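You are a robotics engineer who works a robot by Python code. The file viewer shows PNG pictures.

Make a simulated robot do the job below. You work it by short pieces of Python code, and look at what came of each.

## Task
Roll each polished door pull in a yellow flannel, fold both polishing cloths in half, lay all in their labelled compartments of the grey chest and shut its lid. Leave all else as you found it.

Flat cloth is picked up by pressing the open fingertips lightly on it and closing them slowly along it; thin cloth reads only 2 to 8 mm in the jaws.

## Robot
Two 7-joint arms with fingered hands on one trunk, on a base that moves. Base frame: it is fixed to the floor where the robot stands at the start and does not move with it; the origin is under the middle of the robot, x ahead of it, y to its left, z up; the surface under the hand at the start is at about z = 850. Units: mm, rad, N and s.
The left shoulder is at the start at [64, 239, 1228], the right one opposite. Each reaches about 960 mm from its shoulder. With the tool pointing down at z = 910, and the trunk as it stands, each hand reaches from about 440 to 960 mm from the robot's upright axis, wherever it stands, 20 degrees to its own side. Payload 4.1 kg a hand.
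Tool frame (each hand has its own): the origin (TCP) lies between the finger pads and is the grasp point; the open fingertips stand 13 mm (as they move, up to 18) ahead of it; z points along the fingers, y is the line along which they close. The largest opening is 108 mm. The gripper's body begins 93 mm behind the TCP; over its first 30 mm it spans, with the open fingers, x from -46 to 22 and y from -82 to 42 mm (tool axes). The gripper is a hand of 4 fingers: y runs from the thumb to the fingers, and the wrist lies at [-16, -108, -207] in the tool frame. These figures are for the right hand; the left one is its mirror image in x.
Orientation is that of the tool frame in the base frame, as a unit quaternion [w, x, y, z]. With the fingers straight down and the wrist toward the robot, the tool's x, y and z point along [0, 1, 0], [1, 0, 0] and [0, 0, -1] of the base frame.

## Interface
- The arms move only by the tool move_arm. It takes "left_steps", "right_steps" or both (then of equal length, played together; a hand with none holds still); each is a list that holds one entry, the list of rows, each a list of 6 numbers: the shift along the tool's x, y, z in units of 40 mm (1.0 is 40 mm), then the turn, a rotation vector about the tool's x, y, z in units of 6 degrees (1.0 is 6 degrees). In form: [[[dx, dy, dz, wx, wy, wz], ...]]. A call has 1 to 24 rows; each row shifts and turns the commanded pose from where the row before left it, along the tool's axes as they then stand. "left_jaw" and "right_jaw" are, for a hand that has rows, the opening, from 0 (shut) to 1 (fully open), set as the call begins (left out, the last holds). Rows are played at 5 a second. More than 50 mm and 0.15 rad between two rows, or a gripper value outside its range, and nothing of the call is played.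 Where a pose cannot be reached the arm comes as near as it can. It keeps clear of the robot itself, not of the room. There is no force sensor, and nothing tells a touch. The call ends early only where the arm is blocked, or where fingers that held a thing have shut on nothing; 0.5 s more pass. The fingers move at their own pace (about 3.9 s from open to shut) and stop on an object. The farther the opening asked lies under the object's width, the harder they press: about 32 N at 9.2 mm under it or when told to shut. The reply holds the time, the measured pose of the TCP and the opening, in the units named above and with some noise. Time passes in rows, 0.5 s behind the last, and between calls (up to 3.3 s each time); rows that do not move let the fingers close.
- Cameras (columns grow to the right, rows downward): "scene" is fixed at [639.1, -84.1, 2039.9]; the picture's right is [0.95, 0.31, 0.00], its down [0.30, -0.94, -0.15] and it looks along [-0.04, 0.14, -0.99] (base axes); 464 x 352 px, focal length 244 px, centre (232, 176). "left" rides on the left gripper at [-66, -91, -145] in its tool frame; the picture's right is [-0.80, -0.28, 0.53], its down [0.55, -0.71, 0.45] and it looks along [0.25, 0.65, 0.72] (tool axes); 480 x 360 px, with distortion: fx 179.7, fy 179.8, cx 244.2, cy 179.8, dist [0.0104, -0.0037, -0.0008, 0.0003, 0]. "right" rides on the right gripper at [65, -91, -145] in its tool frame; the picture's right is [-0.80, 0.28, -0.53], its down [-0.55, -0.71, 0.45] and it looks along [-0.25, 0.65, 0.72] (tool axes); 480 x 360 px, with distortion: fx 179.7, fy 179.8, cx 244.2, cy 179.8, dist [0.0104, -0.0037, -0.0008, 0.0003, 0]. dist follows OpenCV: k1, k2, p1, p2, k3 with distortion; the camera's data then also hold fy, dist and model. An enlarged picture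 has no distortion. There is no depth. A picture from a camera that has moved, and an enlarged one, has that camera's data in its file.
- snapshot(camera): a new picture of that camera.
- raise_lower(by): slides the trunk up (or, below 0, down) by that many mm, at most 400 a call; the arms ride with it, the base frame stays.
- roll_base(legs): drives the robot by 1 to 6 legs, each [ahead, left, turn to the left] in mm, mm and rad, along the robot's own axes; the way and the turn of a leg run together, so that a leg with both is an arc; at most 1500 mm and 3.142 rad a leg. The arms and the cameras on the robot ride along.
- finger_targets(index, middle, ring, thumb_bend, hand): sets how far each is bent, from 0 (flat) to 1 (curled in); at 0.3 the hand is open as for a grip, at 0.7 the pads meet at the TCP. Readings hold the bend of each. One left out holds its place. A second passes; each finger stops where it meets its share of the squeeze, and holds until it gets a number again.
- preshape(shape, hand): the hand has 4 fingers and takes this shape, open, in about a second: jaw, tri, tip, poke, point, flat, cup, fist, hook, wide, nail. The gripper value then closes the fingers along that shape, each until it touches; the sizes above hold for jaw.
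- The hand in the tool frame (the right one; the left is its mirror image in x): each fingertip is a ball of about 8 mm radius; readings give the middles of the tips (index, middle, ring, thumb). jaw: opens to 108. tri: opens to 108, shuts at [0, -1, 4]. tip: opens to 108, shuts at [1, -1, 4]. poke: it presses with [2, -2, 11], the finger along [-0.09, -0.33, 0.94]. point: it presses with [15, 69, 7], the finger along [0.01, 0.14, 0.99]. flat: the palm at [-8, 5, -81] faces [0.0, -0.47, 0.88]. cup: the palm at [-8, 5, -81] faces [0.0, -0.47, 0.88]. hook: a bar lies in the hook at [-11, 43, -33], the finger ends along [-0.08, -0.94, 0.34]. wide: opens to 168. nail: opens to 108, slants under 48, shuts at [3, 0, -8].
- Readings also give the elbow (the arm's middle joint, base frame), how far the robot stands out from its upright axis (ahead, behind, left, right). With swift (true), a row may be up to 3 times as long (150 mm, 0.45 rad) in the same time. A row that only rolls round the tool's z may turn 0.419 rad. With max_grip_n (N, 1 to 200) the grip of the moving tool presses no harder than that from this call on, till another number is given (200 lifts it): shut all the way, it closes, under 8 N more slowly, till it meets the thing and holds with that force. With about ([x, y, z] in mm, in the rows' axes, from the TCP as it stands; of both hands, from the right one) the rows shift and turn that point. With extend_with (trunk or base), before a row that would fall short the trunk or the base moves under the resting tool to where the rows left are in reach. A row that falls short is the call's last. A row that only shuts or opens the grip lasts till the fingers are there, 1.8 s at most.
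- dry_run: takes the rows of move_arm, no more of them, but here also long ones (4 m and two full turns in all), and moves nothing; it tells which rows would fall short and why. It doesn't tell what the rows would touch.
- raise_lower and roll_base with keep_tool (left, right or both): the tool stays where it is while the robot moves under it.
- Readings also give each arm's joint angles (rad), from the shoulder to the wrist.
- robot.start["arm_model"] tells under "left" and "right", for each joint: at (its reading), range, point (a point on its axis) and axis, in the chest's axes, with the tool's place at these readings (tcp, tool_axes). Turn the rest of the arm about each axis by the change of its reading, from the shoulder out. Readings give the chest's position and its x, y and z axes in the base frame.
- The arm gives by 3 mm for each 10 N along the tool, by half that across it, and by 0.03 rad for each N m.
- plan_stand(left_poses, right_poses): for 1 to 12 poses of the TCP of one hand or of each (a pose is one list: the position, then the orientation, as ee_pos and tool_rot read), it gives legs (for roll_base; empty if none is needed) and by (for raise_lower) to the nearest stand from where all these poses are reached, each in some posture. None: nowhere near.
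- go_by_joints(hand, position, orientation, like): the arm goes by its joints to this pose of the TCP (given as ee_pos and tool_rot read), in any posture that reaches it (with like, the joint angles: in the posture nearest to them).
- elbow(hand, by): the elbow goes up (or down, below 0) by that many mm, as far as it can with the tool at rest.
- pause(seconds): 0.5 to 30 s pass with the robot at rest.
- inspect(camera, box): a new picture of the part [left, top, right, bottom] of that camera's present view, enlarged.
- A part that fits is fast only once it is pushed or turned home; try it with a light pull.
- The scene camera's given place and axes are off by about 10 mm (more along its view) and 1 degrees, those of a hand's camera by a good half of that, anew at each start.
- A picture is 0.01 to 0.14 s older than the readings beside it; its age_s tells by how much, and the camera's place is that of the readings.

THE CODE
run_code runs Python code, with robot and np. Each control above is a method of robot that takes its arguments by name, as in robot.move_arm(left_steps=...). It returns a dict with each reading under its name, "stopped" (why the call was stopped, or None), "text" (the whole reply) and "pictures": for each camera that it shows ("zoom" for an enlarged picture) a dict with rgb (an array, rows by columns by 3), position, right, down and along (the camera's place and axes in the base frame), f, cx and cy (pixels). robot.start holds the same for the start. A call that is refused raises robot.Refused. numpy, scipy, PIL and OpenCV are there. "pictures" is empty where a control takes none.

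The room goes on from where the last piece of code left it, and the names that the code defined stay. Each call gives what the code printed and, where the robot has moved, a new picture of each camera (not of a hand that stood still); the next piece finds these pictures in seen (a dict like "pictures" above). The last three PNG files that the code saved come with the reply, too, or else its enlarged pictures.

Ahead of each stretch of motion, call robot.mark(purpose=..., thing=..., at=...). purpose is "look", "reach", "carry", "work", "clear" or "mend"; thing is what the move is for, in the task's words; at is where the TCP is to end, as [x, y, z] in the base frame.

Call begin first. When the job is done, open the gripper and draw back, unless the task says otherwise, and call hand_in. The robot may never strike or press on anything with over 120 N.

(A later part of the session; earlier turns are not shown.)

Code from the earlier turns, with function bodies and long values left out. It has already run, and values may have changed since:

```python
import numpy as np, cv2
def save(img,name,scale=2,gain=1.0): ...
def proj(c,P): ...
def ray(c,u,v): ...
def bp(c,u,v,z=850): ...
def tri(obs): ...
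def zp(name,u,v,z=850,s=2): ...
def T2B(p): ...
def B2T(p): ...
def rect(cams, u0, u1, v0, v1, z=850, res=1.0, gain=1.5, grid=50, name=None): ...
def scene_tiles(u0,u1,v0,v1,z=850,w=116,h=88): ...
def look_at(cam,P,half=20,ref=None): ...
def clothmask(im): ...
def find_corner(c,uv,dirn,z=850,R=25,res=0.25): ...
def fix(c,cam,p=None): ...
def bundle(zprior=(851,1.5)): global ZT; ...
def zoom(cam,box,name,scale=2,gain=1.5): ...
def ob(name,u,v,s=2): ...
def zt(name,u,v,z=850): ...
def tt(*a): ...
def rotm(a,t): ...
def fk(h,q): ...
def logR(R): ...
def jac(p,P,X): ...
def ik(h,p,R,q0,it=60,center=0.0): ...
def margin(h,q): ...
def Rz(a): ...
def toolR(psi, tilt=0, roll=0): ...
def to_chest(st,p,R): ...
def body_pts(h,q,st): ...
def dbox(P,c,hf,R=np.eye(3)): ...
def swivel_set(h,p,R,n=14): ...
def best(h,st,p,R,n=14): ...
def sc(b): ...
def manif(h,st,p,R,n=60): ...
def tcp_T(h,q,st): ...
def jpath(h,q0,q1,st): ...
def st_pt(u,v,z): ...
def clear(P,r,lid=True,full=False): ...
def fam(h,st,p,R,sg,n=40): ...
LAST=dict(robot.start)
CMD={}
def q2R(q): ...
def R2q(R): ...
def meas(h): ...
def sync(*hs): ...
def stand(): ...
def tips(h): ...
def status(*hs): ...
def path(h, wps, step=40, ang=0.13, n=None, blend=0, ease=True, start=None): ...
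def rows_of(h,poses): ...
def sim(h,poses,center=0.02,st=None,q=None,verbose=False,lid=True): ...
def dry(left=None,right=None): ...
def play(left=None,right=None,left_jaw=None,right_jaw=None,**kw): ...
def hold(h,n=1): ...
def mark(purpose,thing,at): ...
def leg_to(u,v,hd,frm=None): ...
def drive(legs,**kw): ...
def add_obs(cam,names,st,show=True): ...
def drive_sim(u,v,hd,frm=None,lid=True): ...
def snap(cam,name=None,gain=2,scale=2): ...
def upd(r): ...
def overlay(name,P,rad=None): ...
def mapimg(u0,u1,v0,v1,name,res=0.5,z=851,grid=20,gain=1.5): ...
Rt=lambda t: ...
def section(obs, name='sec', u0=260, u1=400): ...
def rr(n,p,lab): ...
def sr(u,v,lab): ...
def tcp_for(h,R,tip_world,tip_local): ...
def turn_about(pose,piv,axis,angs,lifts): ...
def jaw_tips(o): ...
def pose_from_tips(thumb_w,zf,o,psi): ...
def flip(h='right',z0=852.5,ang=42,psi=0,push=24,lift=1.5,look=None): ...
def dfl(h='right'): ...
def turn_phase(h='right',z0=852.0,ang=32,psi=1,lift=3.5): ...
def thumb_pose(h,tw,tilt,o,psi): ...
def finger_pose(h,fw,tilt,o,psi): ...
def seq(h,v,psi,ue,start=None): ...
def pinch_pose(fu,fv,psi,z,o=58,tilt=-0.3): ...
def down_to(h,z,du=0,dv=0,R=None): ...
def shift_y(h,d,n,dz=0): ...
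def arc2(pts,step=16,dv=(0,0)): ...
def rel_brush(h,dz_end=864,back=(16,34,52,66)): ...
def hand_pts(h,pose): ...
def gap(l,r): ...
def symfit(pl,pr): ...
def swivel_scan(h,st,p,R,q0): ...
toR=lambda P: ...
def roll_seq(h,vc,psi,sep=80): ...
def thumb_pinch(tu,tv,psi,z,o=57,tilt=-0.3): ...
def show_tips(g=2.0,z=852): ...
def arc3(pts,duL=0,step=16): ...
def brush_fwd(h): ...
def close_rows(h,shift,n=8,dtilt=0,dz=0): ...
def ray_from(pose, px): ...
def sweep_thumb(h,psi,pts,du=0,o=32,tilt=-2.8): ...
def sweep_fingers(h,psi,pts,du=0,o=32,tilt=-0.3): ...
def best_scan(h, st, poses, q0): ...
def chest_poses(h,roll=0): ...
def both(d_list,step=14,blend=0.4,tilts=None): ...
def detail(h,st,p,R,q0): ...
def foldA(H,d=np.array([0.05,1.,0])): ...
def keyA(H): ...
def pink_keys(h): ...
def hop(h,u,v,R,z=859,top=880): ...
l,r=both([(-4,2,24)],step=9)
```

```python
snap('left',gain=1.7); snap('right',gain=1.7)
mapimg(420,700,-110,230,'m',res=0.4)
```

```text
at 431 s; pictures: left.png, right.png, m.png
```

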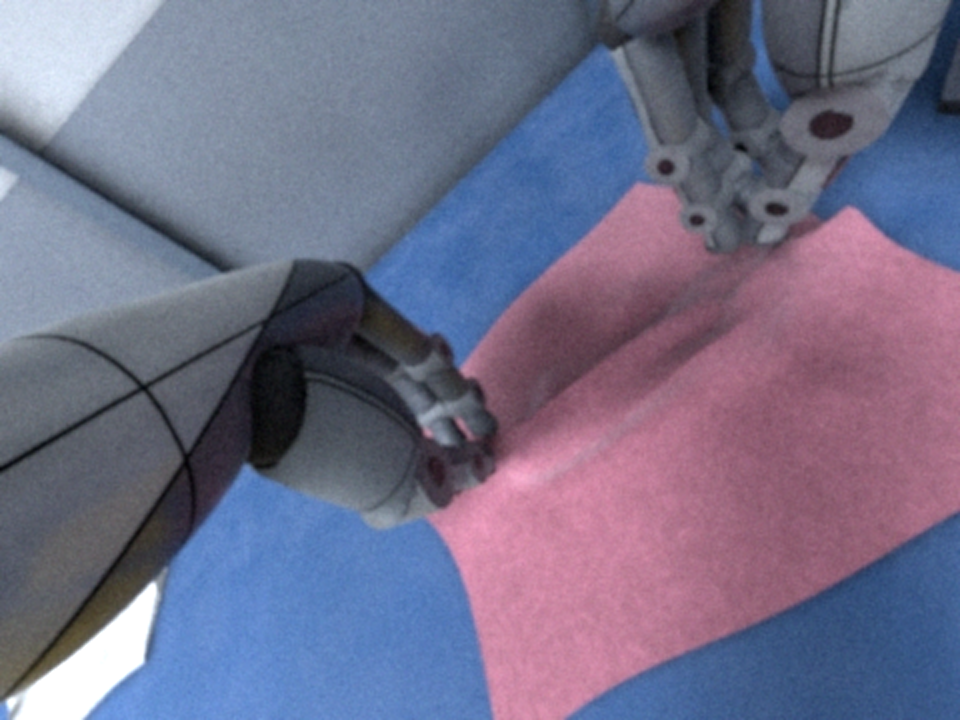

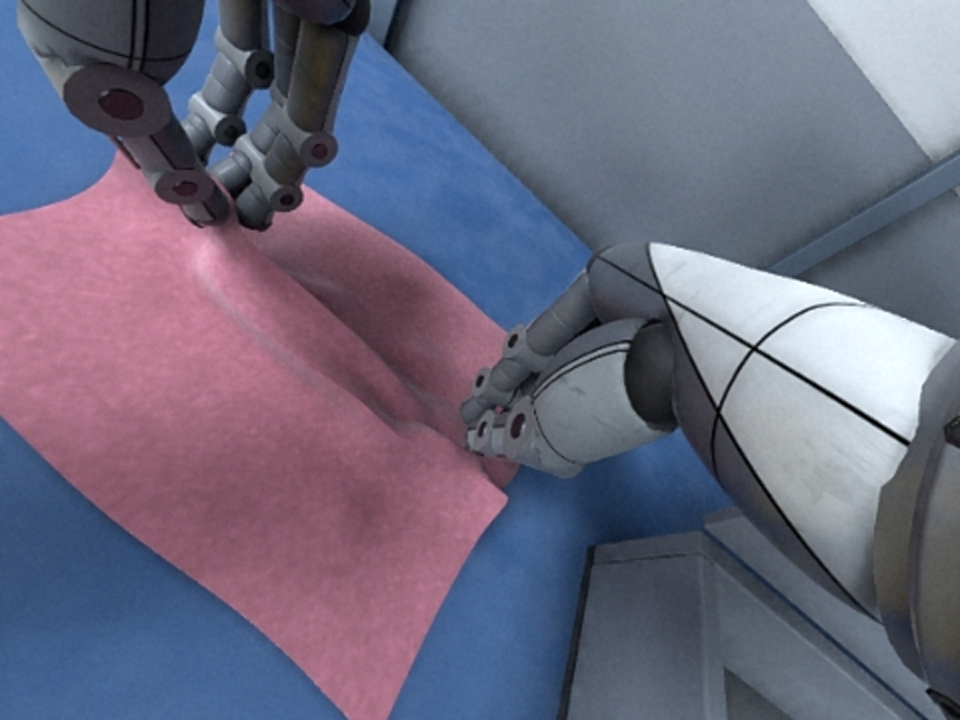

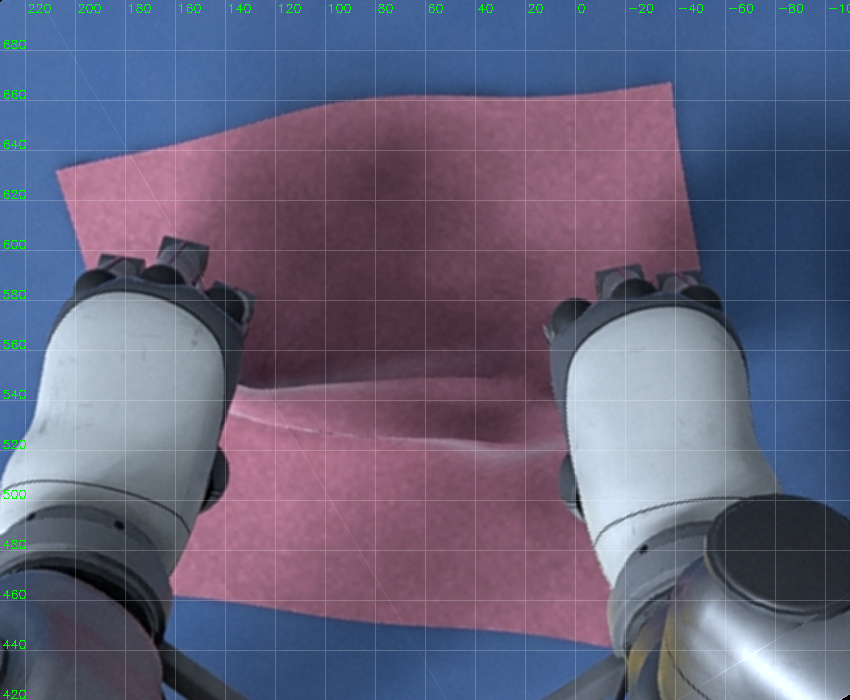

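```python
print('ridge end',tt(('left',850,206),('right',507,497)))
print('kink',tt(('left',735,320),('right',390,430)))
print('far right corner',zt('left',637,183,852))
print('near right corner'); 
zoom('right',(150,190,290,295),'zr',gain=2.0);zoom('left',(320,60,480,180),'zl',gain=1.8)
print(zt('right',385,720,852), zt('right',450,580,852),zt('left',960,272,852))
```

```text
ridge end (array([538.2, -42.6, 869.9]), array([0.1, 0.1]))
kink (array([524.8,  28.5, 880.4]), array([1.5, 1.5]))
far right corner [666.4 -37.2 852. ]
near right corner
[443.8 -37.2 852. ] [495.2 -39.2 852. ] [498.4 -42.2 852. ]
at 434 s; pictures: zr.png, zl.png
```

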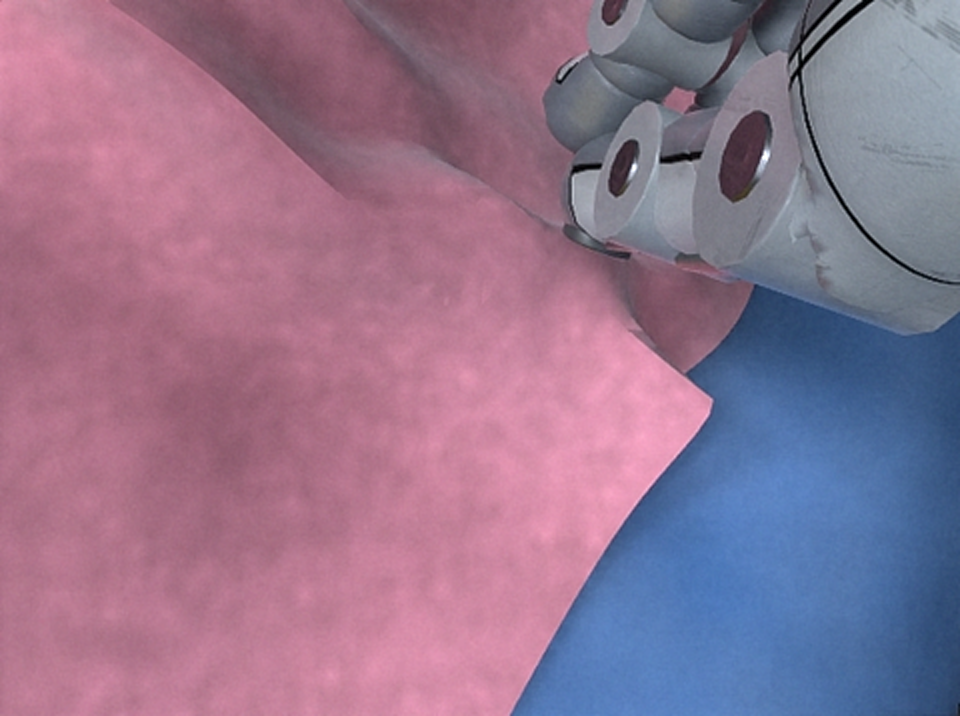

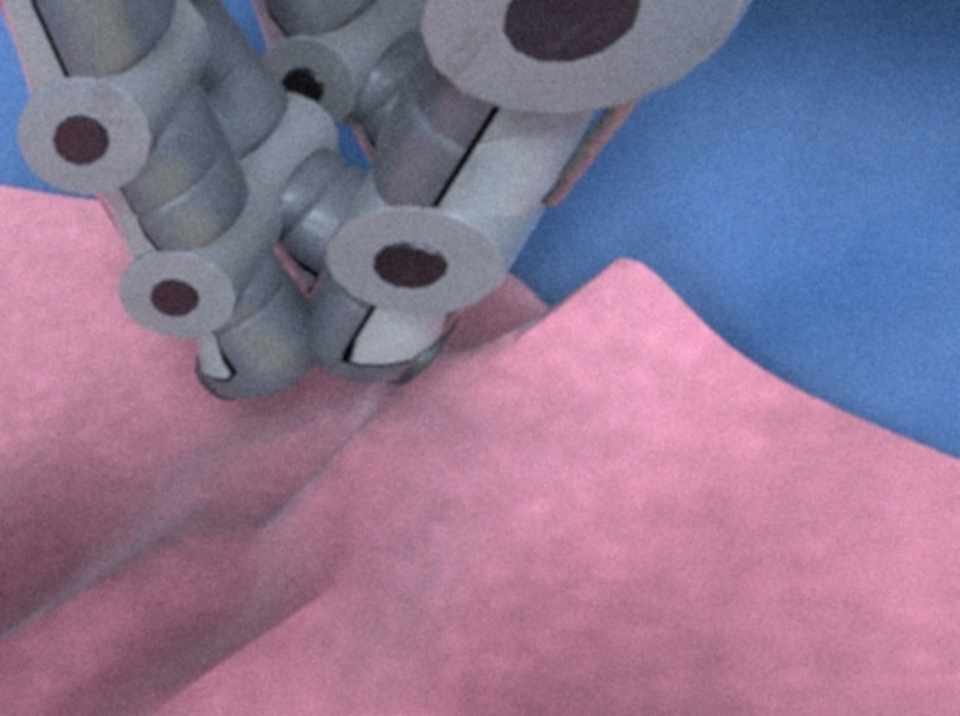

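```python
R=toolR(8,-0.3)
p=CMD['right'][0]
r=[(p+[0,0,3],R),(p+[0,0,5],R)]+[(np.array([550,-11,896.]),R)]*5
r+=path('right',[(np.array([550,-11,868.]),R),(np.array([550,-11,859.]),R)],step=10,start=r[-1])
pl,Rl=CMD['left']
l=[(pl,Rl)]*7+path('left',[(pl+[0,-2,-8],Rl)],n=len(r)-7)
print(gap(l,r).min())
mark('mend','pink polishing cloth',r[-1][0])
play(left=l,right=r,right_jaw=54/108)
status(); print(tips('right').round(1))
zoom('right',(150,150,330,285),'zr',gain=2.0);zoom('left',(300,60,480,195),'zl',gain=1.8)
```

```text
15.0
t 437.0 stand [-1.647e+02  1.014e+02  5.000e-01  1.297e+03] stopped: None
left [556.5 146.5 883.1] cmd-meas [ 0.6 -0.5 -0.3] [0. 0. 0.] open 5.9 [0.7, 0.7, 0.71, 0.68] q [ 0.7   0.24 -0.74  1.44  0.21 -1.23  0.74] elbow [ 175.  382. 1025.] clear 102
right [551.  -10.6 863.1] cmd-meas [-1.  -0.4 -4.1] [-0.1  0.1  0. ] open 54.0 [0.5, 0.5, 0.5, 0.49] q [ 1.47  0.64 -1.91  1.28 -2.17  0.59 -1.79] elbow [ 293. -237. 1298.] clear 62
[[585.    2.  860.2]
 [586.5 -15.1 859. ]
 [590.2 -33.2 863. ]
 [516.5 -18.  859.6]]
at 437 s; pictures: scene, right, left, zr.png, zl.png
```

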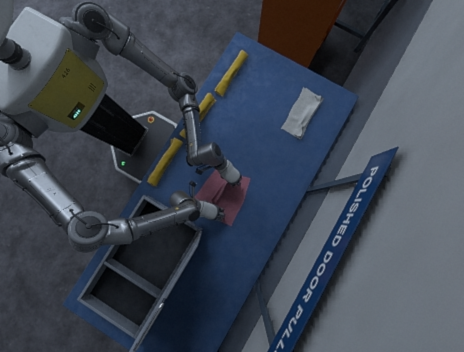

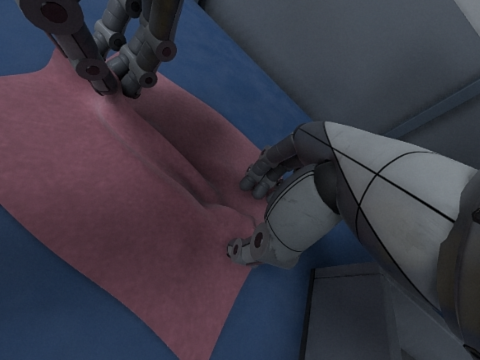

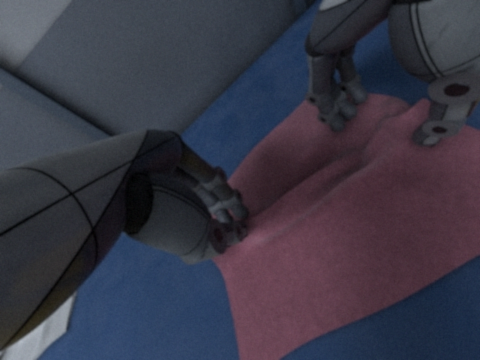

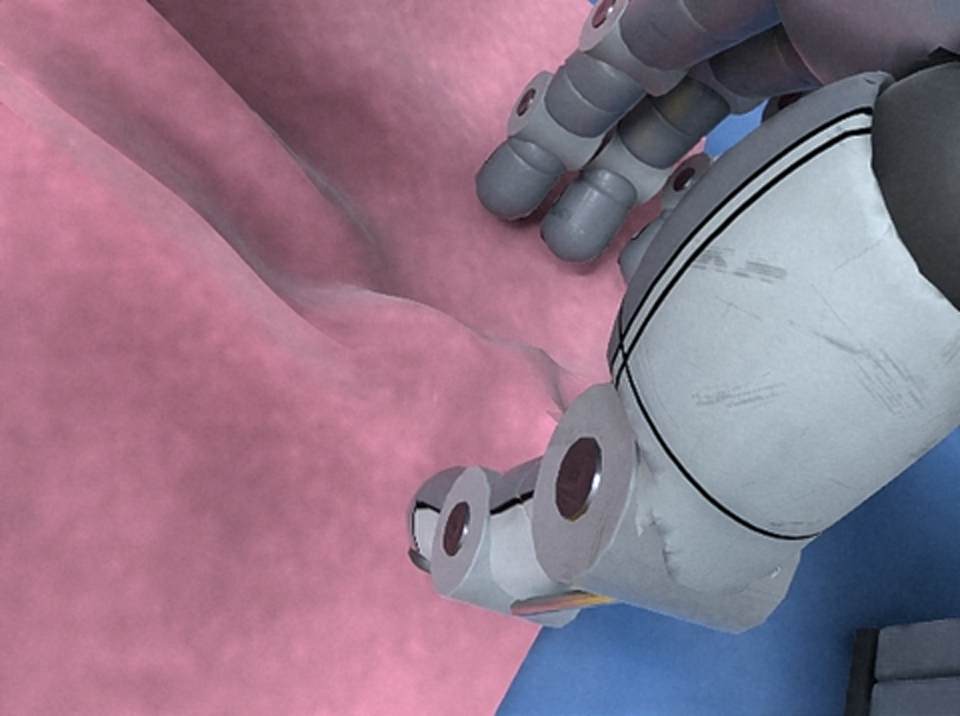

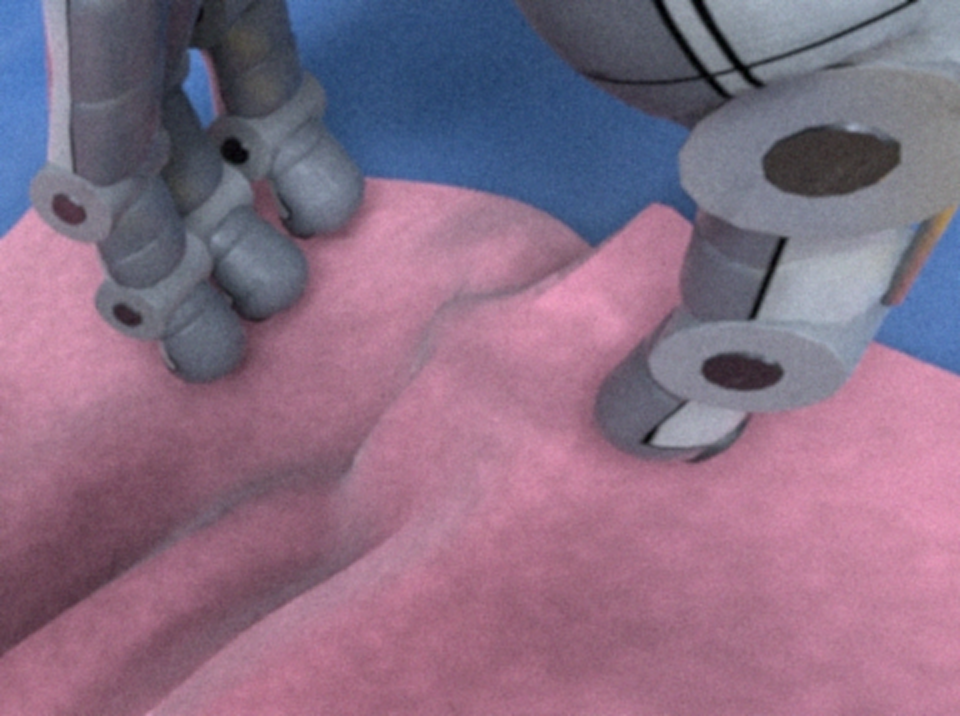

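```python
r=close_rows('right',0,n=9,dtilt=-1.2)
mark('mend','pink polishing cloth',r[-1][0])
play(right=r,right_jaw=0.14,max_grip_n=7.5)
status(); print(tips('right').round(1))
zoom('right',(150,150,330,285),'zr',gain=2.0);zoom('left',(300,60,480,195),'zl',gain=1.8)
```

```text
t 440.3 stand [-1.6430e+02  1.0140e+02  5.0000e-01  1.2969e+03] stopped: None
left [556.6 146.5 883.3] cmd-meas [ 0.5 -0.5 -0.5] [ 0.1 -0.1  0. ] open 5.7 [0.7, 0.7, 0.71, 0.68] q [ 0.7   0.24 -0.74  1.44  0.21 -1.24  0.74] elbow [ 175.  382. 1025.] clear 102
right [551.1 -10.2 862.8] cmd-meas [-1.1 -0.8 -3.8] [-0.2  0.1  0. ] open 11.3 [0.69, 0.67, 0.7, 0.65] q [ 1.46  0.64 -1.9   1.31 -2.24  0.6  -1.74] elbow [ 292. -239. 1297.] clear 66
[[ 5.604e+02  1.000e-01  8.590e+02]
 [ 5.643e+02 -1.780e+01  8.587e+02]
 [ 5.622e+02 -3.590e+01  8.624e+02]
 [ 5.403e+02 -1.000e+01  8.608e+02]]
at 440 s; pictures: scene, right, zr.png, zl.png
```

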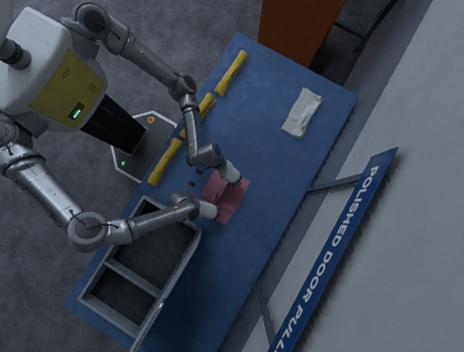

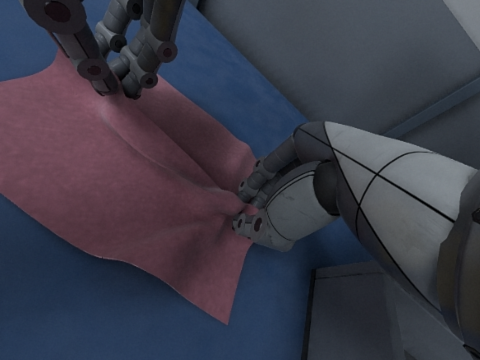

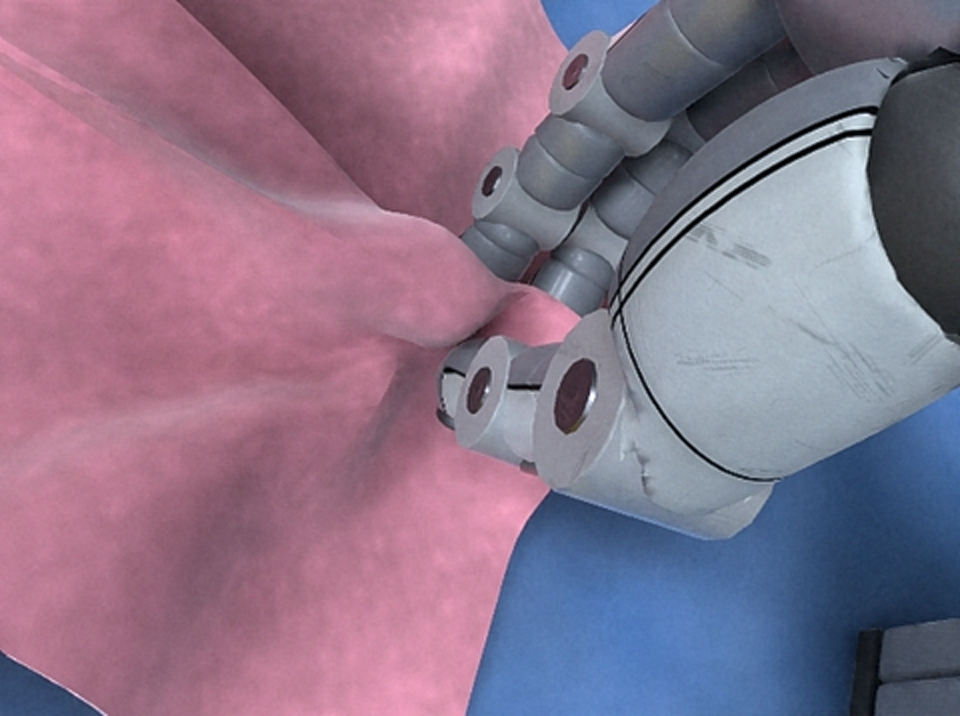

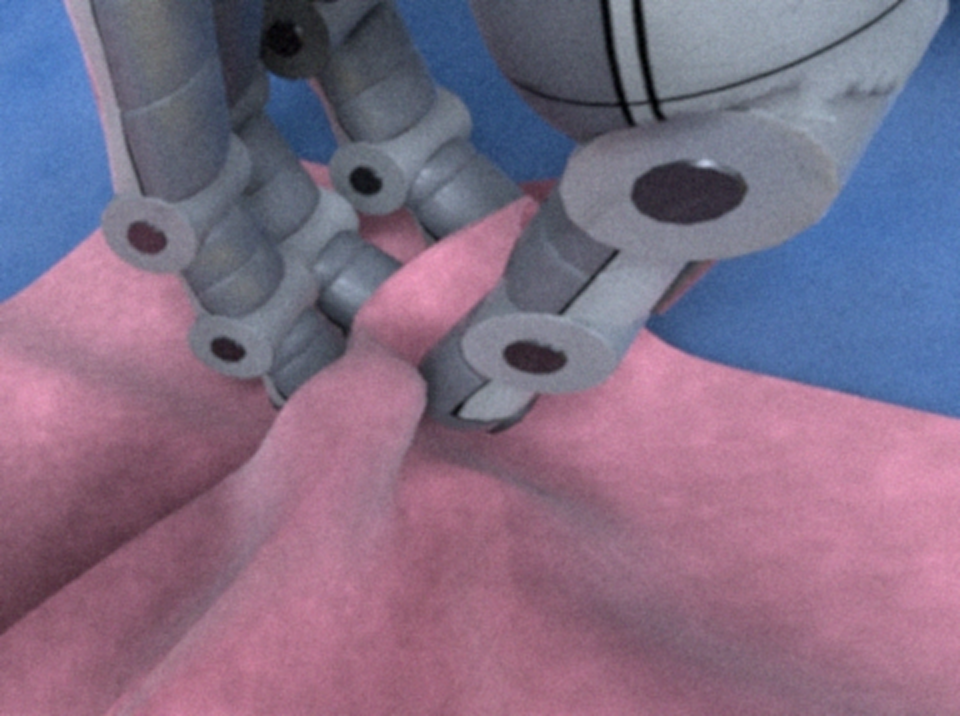

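```python
pl,Rl=CMD['left']; pr,Rr=CMD['right']
Rr2=toolR(8,-2)
l=hold('left',4)+path('left',[(np.array([556,147,890.]),Rl),(np.array([545,152,925.]),Rl)],n=7,blend=0.3)
r=hold('right',4)+path('right',[(np.array([550,-11,874.]),Rr2),(np.array([539,-5,911.]),Rr2)],n=7,blend=0.3)
print(gap(l,r).min())
mark('work','pink polishing cloth',r[-1][0])
play(left=l,right=r,right_jaw=0,max_grip_n=7.5)
status()
snap('left',gain=1.7); snap('right',gain=1.7)
```

```text
16.0
t 443.0 stand [-1.6350e+02  1.0140e+02  5.0000e-01  1.2968e+03] stopped: None
left [545.2 152.7 924.8] cmd-meas [-0.2 -0.7  0.2] [ 0.1 -0.1  0. ] open 5.7 [0.7, 0.7, 0.71, 0.68] q [ 0.7   0.27 -0.7   1.57  0.23 -1.36  0.73] elbow [ 178.  393. 1029.] clear 106
right [539.8  -4.7 911.6] cmd-meas [-0.8 -0.3 -0.6] [0.1 0.1 0. ] open 8.2 [0.7, 0.69, 0.71, 0.67] q [ 1.54  0.71 -1.88  1.44 -2.22  0.67 -1.72] elbow [ 289. -252. 1334.] clear 86
at 443 s; pictures: scene, right, left, left.png, right.png
```

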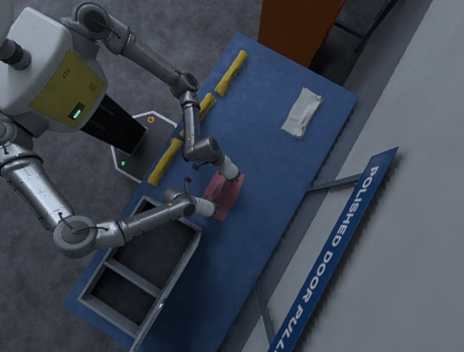

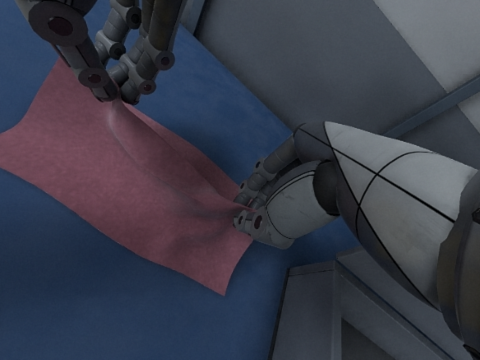

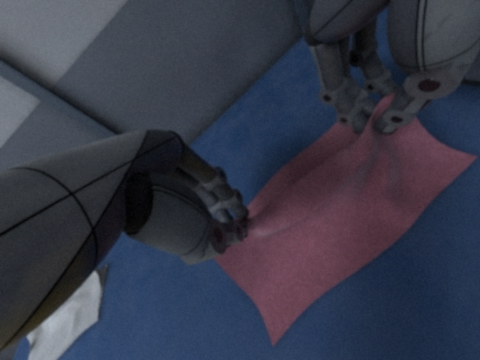

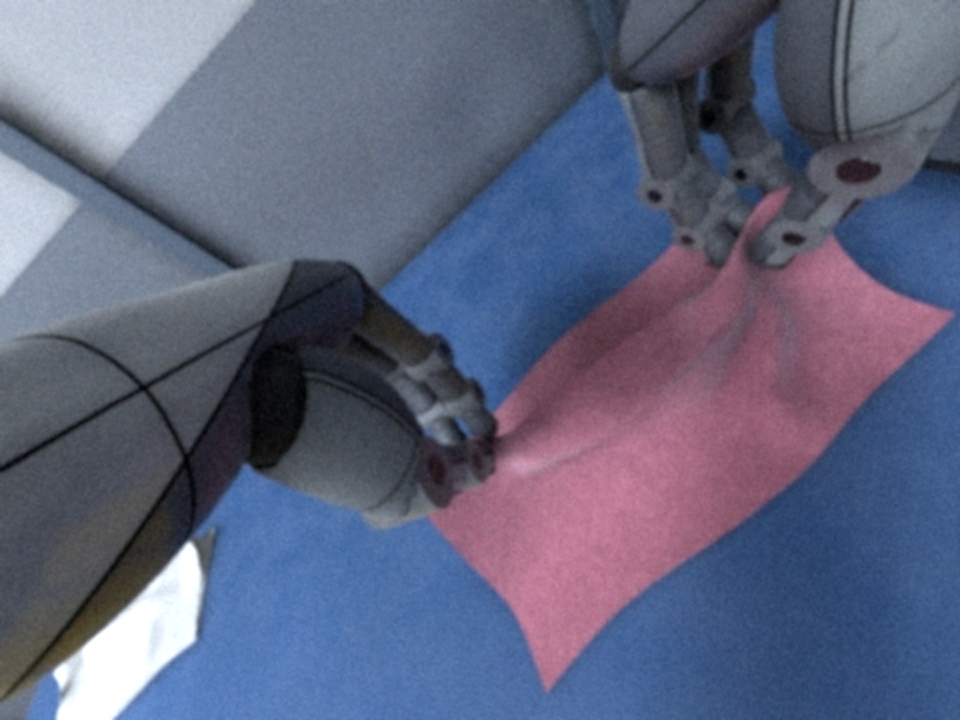

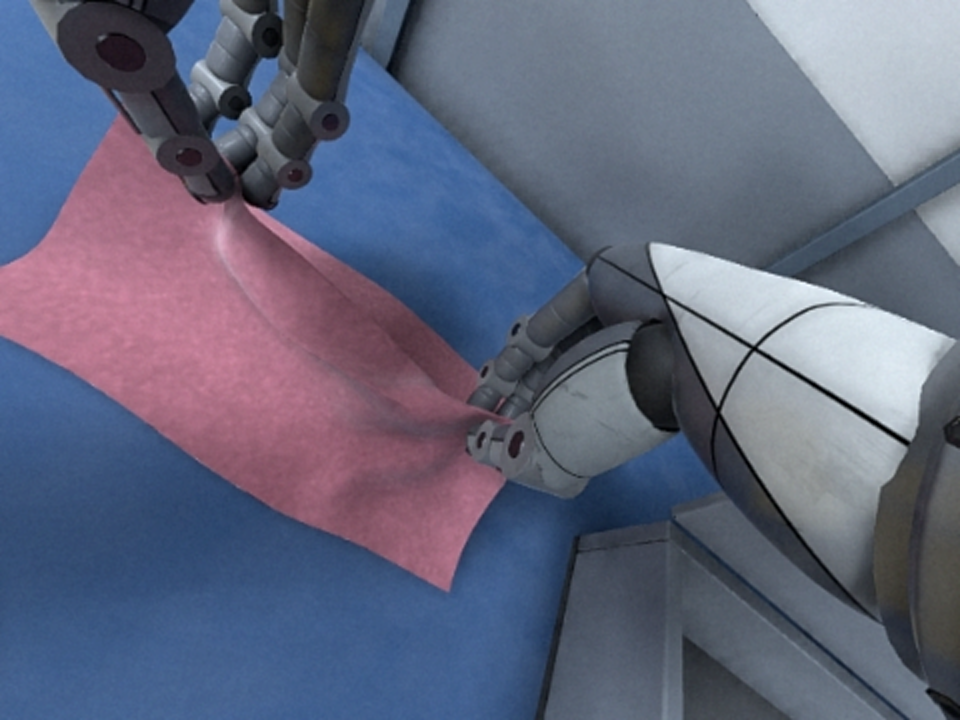

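```python
pl,Rl=CMD['left']; pr,Rr=CMD['right']
l=path('left',[(np.array([515,170,966.]),Rl),(np.array([475,193,984.]),Rl),(np.array([440,209,984.]),Rl)],n=9,blend=0.4)
r=path('right',[(np.array([510,11.5,953.]),Rr),(np.array([471,33,971.]),Rr),(np.array([437,49,971.]),Rr)],n=9,blend=0.4)
print(gap(l,r).min()); sim('left',l,center=0); sim('right',r,center=0)
mark('work','pink polishing cloth',r[-1][0])
play(left=l,right=r)
status()
snap('left',gain=1.7); snap('right',gain=1.7)
```

```text
16.0
left sim rows 9 err 0.001 min clear 93.0 min margin 0.36 q end [ 0.54  0.4  -0.64  2.06  0.25 -1.65  0.74]
right sim rows 9 err 0.0 min clear 91.0 min margin 0.56 q end [ 1.65  0.72 -1.82  1.83 -2.3   0.97 -1.45]
t 445.3 stand [-1.6430e+02  1.0200e+02  5.0000e-01  1.2964e+03] stopped: None
left [440.2 209.8 984.5] cmd-meas [-0.2 -0.8 -0.5] [0.1 0.1 0. ] open 5.5 [0.7, 0.7, 0.71, 0.68] q [ 0.55  0.4  -0.64  2.07  0.25 -1.66  0.74] elbow [ 130.  454. 1006.] clear 94
right [437.5  49.6 971.7] cmd-meas [-0.5 -0.6 -0.7] [0.1 0.1 0. ] open 1.5 [0.7, 0.7, 0.71, 0.69] q [ 1.66  0.73 -1.82  1.84 -2.31  0.98 -1.44] elbow [ 286. -244. 1380.] clear 202
at 446 s; pictures: scene, right, left, left.png, right.png
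```

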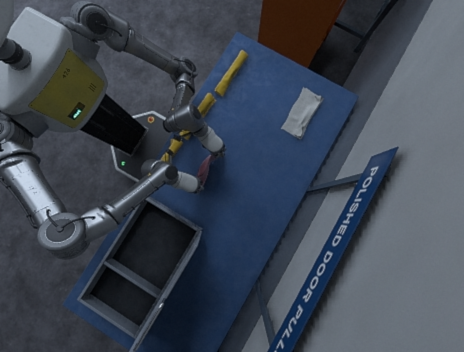

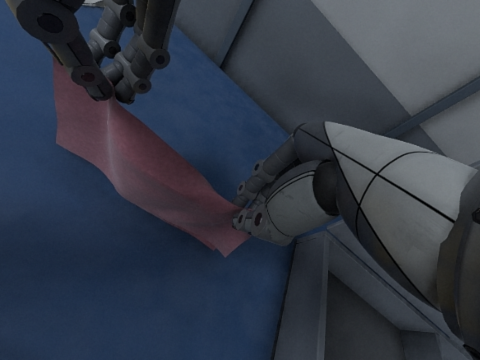

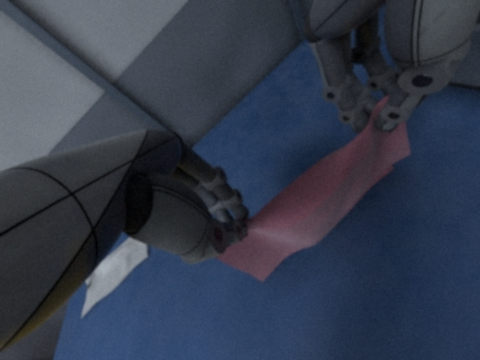

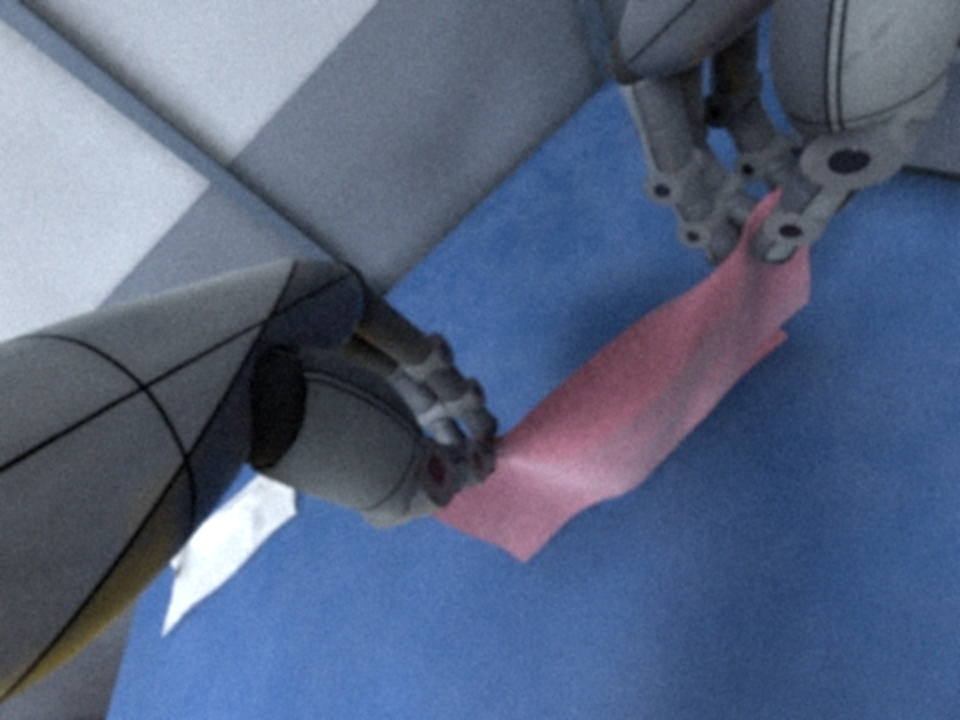

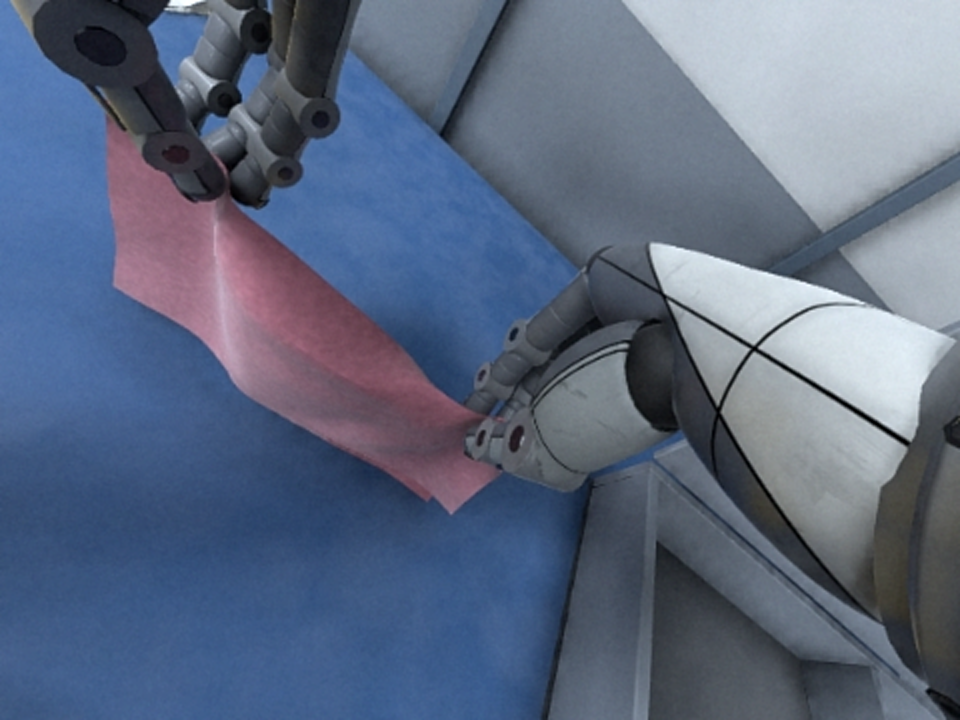

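```python
print('near-left corner',tt(('left',527,561),('right',113,286)))
print('near-right corner',tt(('left',809,302),('right',451,514)))
print('far-right corner',tt(('left',787,337),('right',428,501)))
print('bulge',tt(('left',622,495),('right',240,388)))
mapimg(360,540,-20,290,'m',res=0.4,z=920)
```

```text
near-left corner (array([422.1, 254.1, 874.1]), array([0.3, 0.3]))
near-right corner (array([433.7,  12.8, 876.4]), array([3.2, 3.2]))
far-right corner (array([439.2,  24.4, 849.5]), array([0., 0.]))
bulge (array([433.4, 180.3, 827.5]), array([0.5, 0.5]))
at 449 s; pictures: m.png
```

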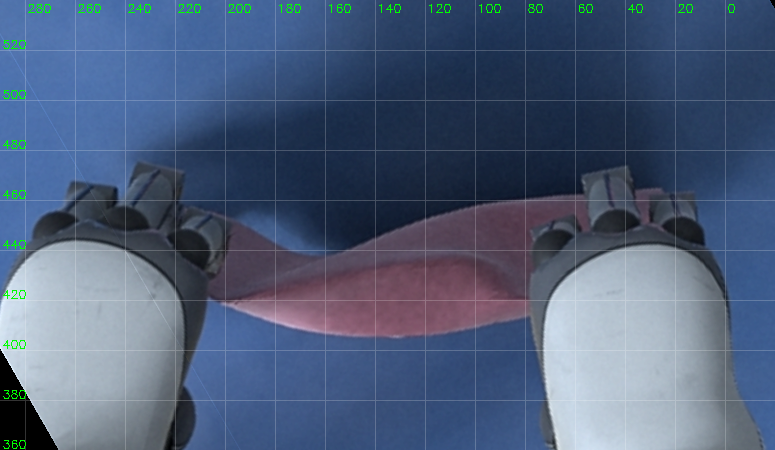

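```python
pl,Rl=CMD['left']; pr,Rr=CMD['right']
TL=[0,4,10,15,16]
DL=[(8,962),(42,930),(84,898),(116,878),(128,870)]
DR=[(7,951),(39,922),(78,894),(108,877),(120,870)]
l=path('left',[(np.array([pl[0]+a,pl[1],z]),Rl@rotm([1,0,0],np.radians(t))) for (a,z),t in zip(DL,TL)],n=14,blend=0.3)
r=path('right',[(np.array([pr[0]+a,pr[1],z]),Rr@rotm([1,0,0],np.radians(t))) for (a,z),t in zip(DR,TL)],n=14,blend=0.3)
print(gap(l,r).min()); sim('left',l,center=0); sim('right',r,center=0)
```

```text
5.0
left sim rows 14 err 0.001 min clear 92.0 min margin 0.38 q end [ 0.82  0.28 -0.67  1.22  0.51 -1.36  0.55]
right sim rows 14 err 0.001 min clear 51.0 min margin 0.54 q end [ 1.42  0.47 -1.8   0.92 -1.6   0.76 -2.41]
at 449 s; pictures: none, as the robot has not moved
```

```python
Rv=lambda t: rotm([0,1,0],np.radians(t))
l=path('left',[(np.array([pl[0]+a,pl[1],z]),Rv(t)@Rl) for (a,z),t in zip(DL,TL)],n=14,blend=0.3)
r=path('right',[(np.array([pr[0]+a,pr[1],z]),Rv(t)@Rr) for (a,z),t in zip(DR,TL)],n=14,blend=0.3)
g=gap(l,r); print(g); sim('left',l,center=0); sim('right',r,center=0)
if g.min()>=10:
    mark('work','pink polishing cloth',r[-1][0])
    play(left=l,right=r)
    status()
    snap('left',gain=1.7); snap('right',gain=1.7)
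```

```text
[19. 18. 18. 18. 18. 18. 18. 18. 18. 18. 18. 18. 18. 18.]
left sim rows 14 err 0.001 min clear 92.0 min margin 0.38 q end [ 0.81  0.28 -0.64  1.23  0.54 -1.34  0.54]
right sim rows 14 err 0.001 min clear 43.0 min margin 0.54 q end [ 1.4   0.48 -1.79  0.93 -1.57  0.73 -2.42]
t 452.6 stand [-1.6300e+02  1.0180e+02  5.0000e-01  1.2964e+03] stopped: None
left [567.4 209.2 870.3] cmd-meas [ 0.6 -0.2 -0.3] [-0.2 -0.  -0.1] open 0.0 [0.7, 0.71, 0.71, 0.7] q [ 0.8   0.28 -0.63  1.26  0.52 -1.36  0.55] elbow [ 206.  391. 1059.] clear 135
right [557.   49.4 870.6] cmd-meas [-0.  -0.4 -0.6] [-0.   0.3 -0.3] open 0.0 [0.7, 0.7, 0.72, 0.7] q [ 1.42  0.5  -1.8   0.97 -1.59  0.72 -2.4 ] elbow [ 300. -191. 1266.] clear 45
at 453 s; pictures: scene, right, left, left.png, right.png
```

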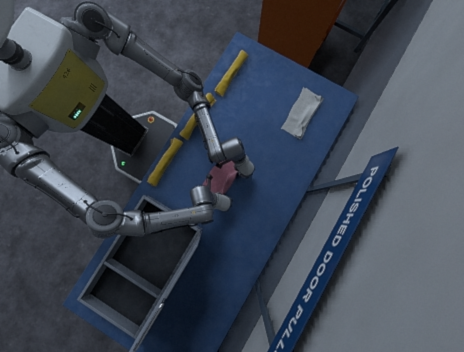

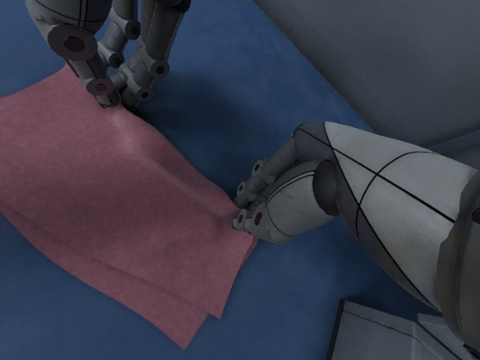

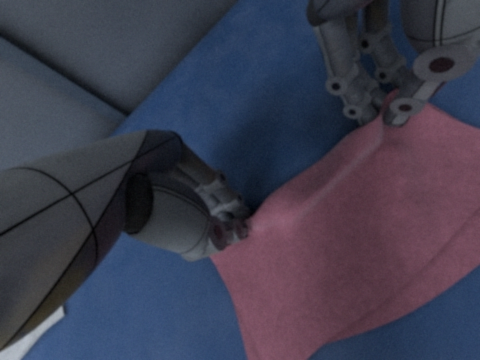

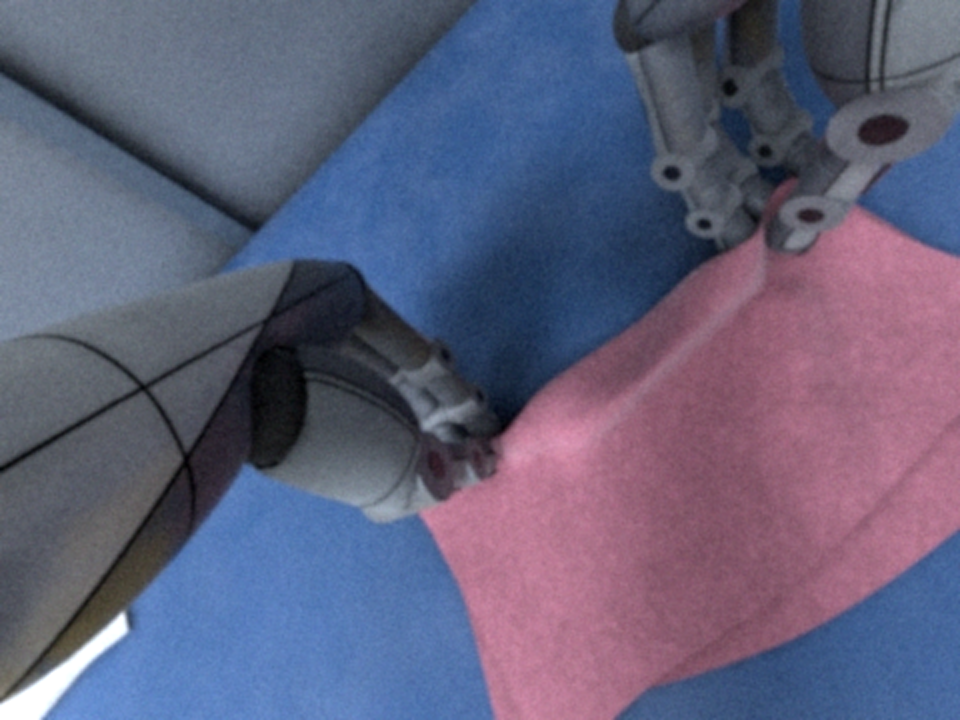

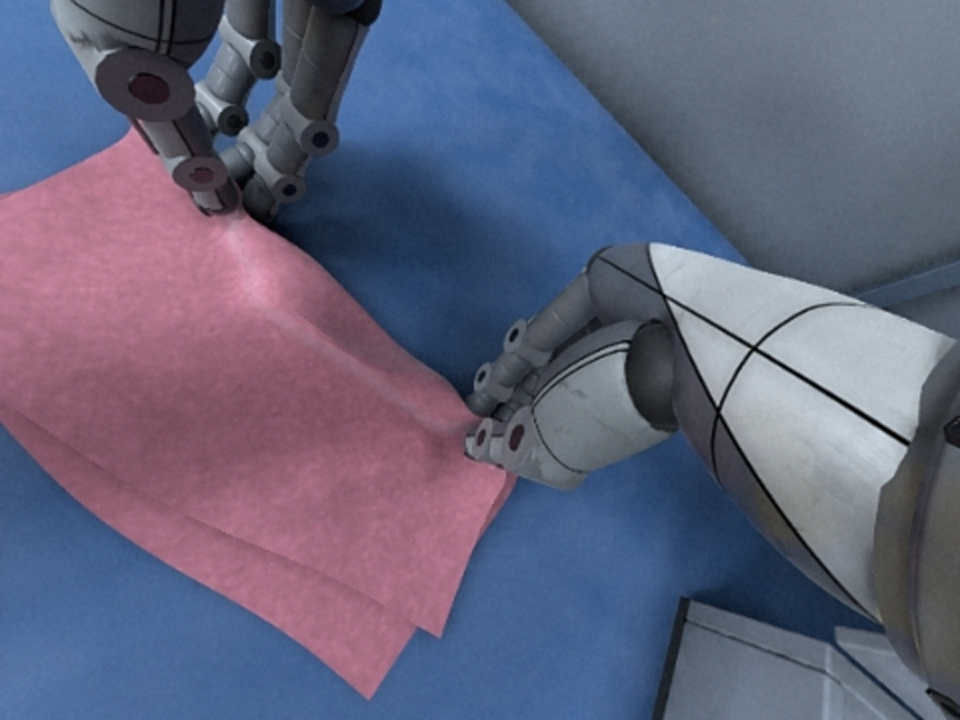

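```python
pl,Rl=CMD['left']; pr,Rr=CMD['right']
l=[(pl+[0,0,1],Rl),(pl+[1,0,2],Rl),(pl+[2,0,4],Rl),(pl+[2,0,5],Rl)]; r=[(pr+[0,0,1],Rr),(pr+[1,0,2],Rr),(pr+[2,0,4],Rr),(pr+[2,0,5],Rr)]
l+=path('left',[(pl+[3,0,20],Rv(-4)@Rl),(pl+[-12,0,40],toolR(-10,0))],n=5,start=l[-1],blend=0.3)
r+=path('right',[(pr+[3,0,20],Rv(-4)@Rr),(pr+[-12,0,40],toolR(8,0))],n=5,start=r[-1],blend=0.3)
mark('clear','pink polishing cloth',r[-1][0])
play(left=l,right=r,left_jaw=0.32,right_jaw=0.32)
status()
snap('left',gain=1.7); snap('right',gain=1.7); mapimg(400,620,-20,300,'m',res=0.4,z=853)
```

```text
t 454.9 stand [-1.6350e+02  1.0190e+02  5.0000e-01  1.2957e+03] stopped: None
left [556.6 209.5 909.9] cmd-meas [-0.6 -0.5  0.1] [ 0.1  0.1 -0.1] open 33.6 [0.57, 0.58, 0.57, 0.58] q [ 0.68  0.35 -0.65  1.55  0.32 -1.31  0.65] elbow [ 173.  424. 1032.] clear 108
right [545.1  49.  910.5] cmd-meas [-0.1 -0.  -0.5] [-0.1  0.2  0. ] open 34.2 [0.57, 0.57, 0.57, 0.57] q [ 1.59  0.57 -1.93  1.33 -2.09  0.67 -1.74] elbow [ 302. -199. 1336.] clear 108
at 455 s; pictures: scene, right, left, left.png, right.png, m.png
```

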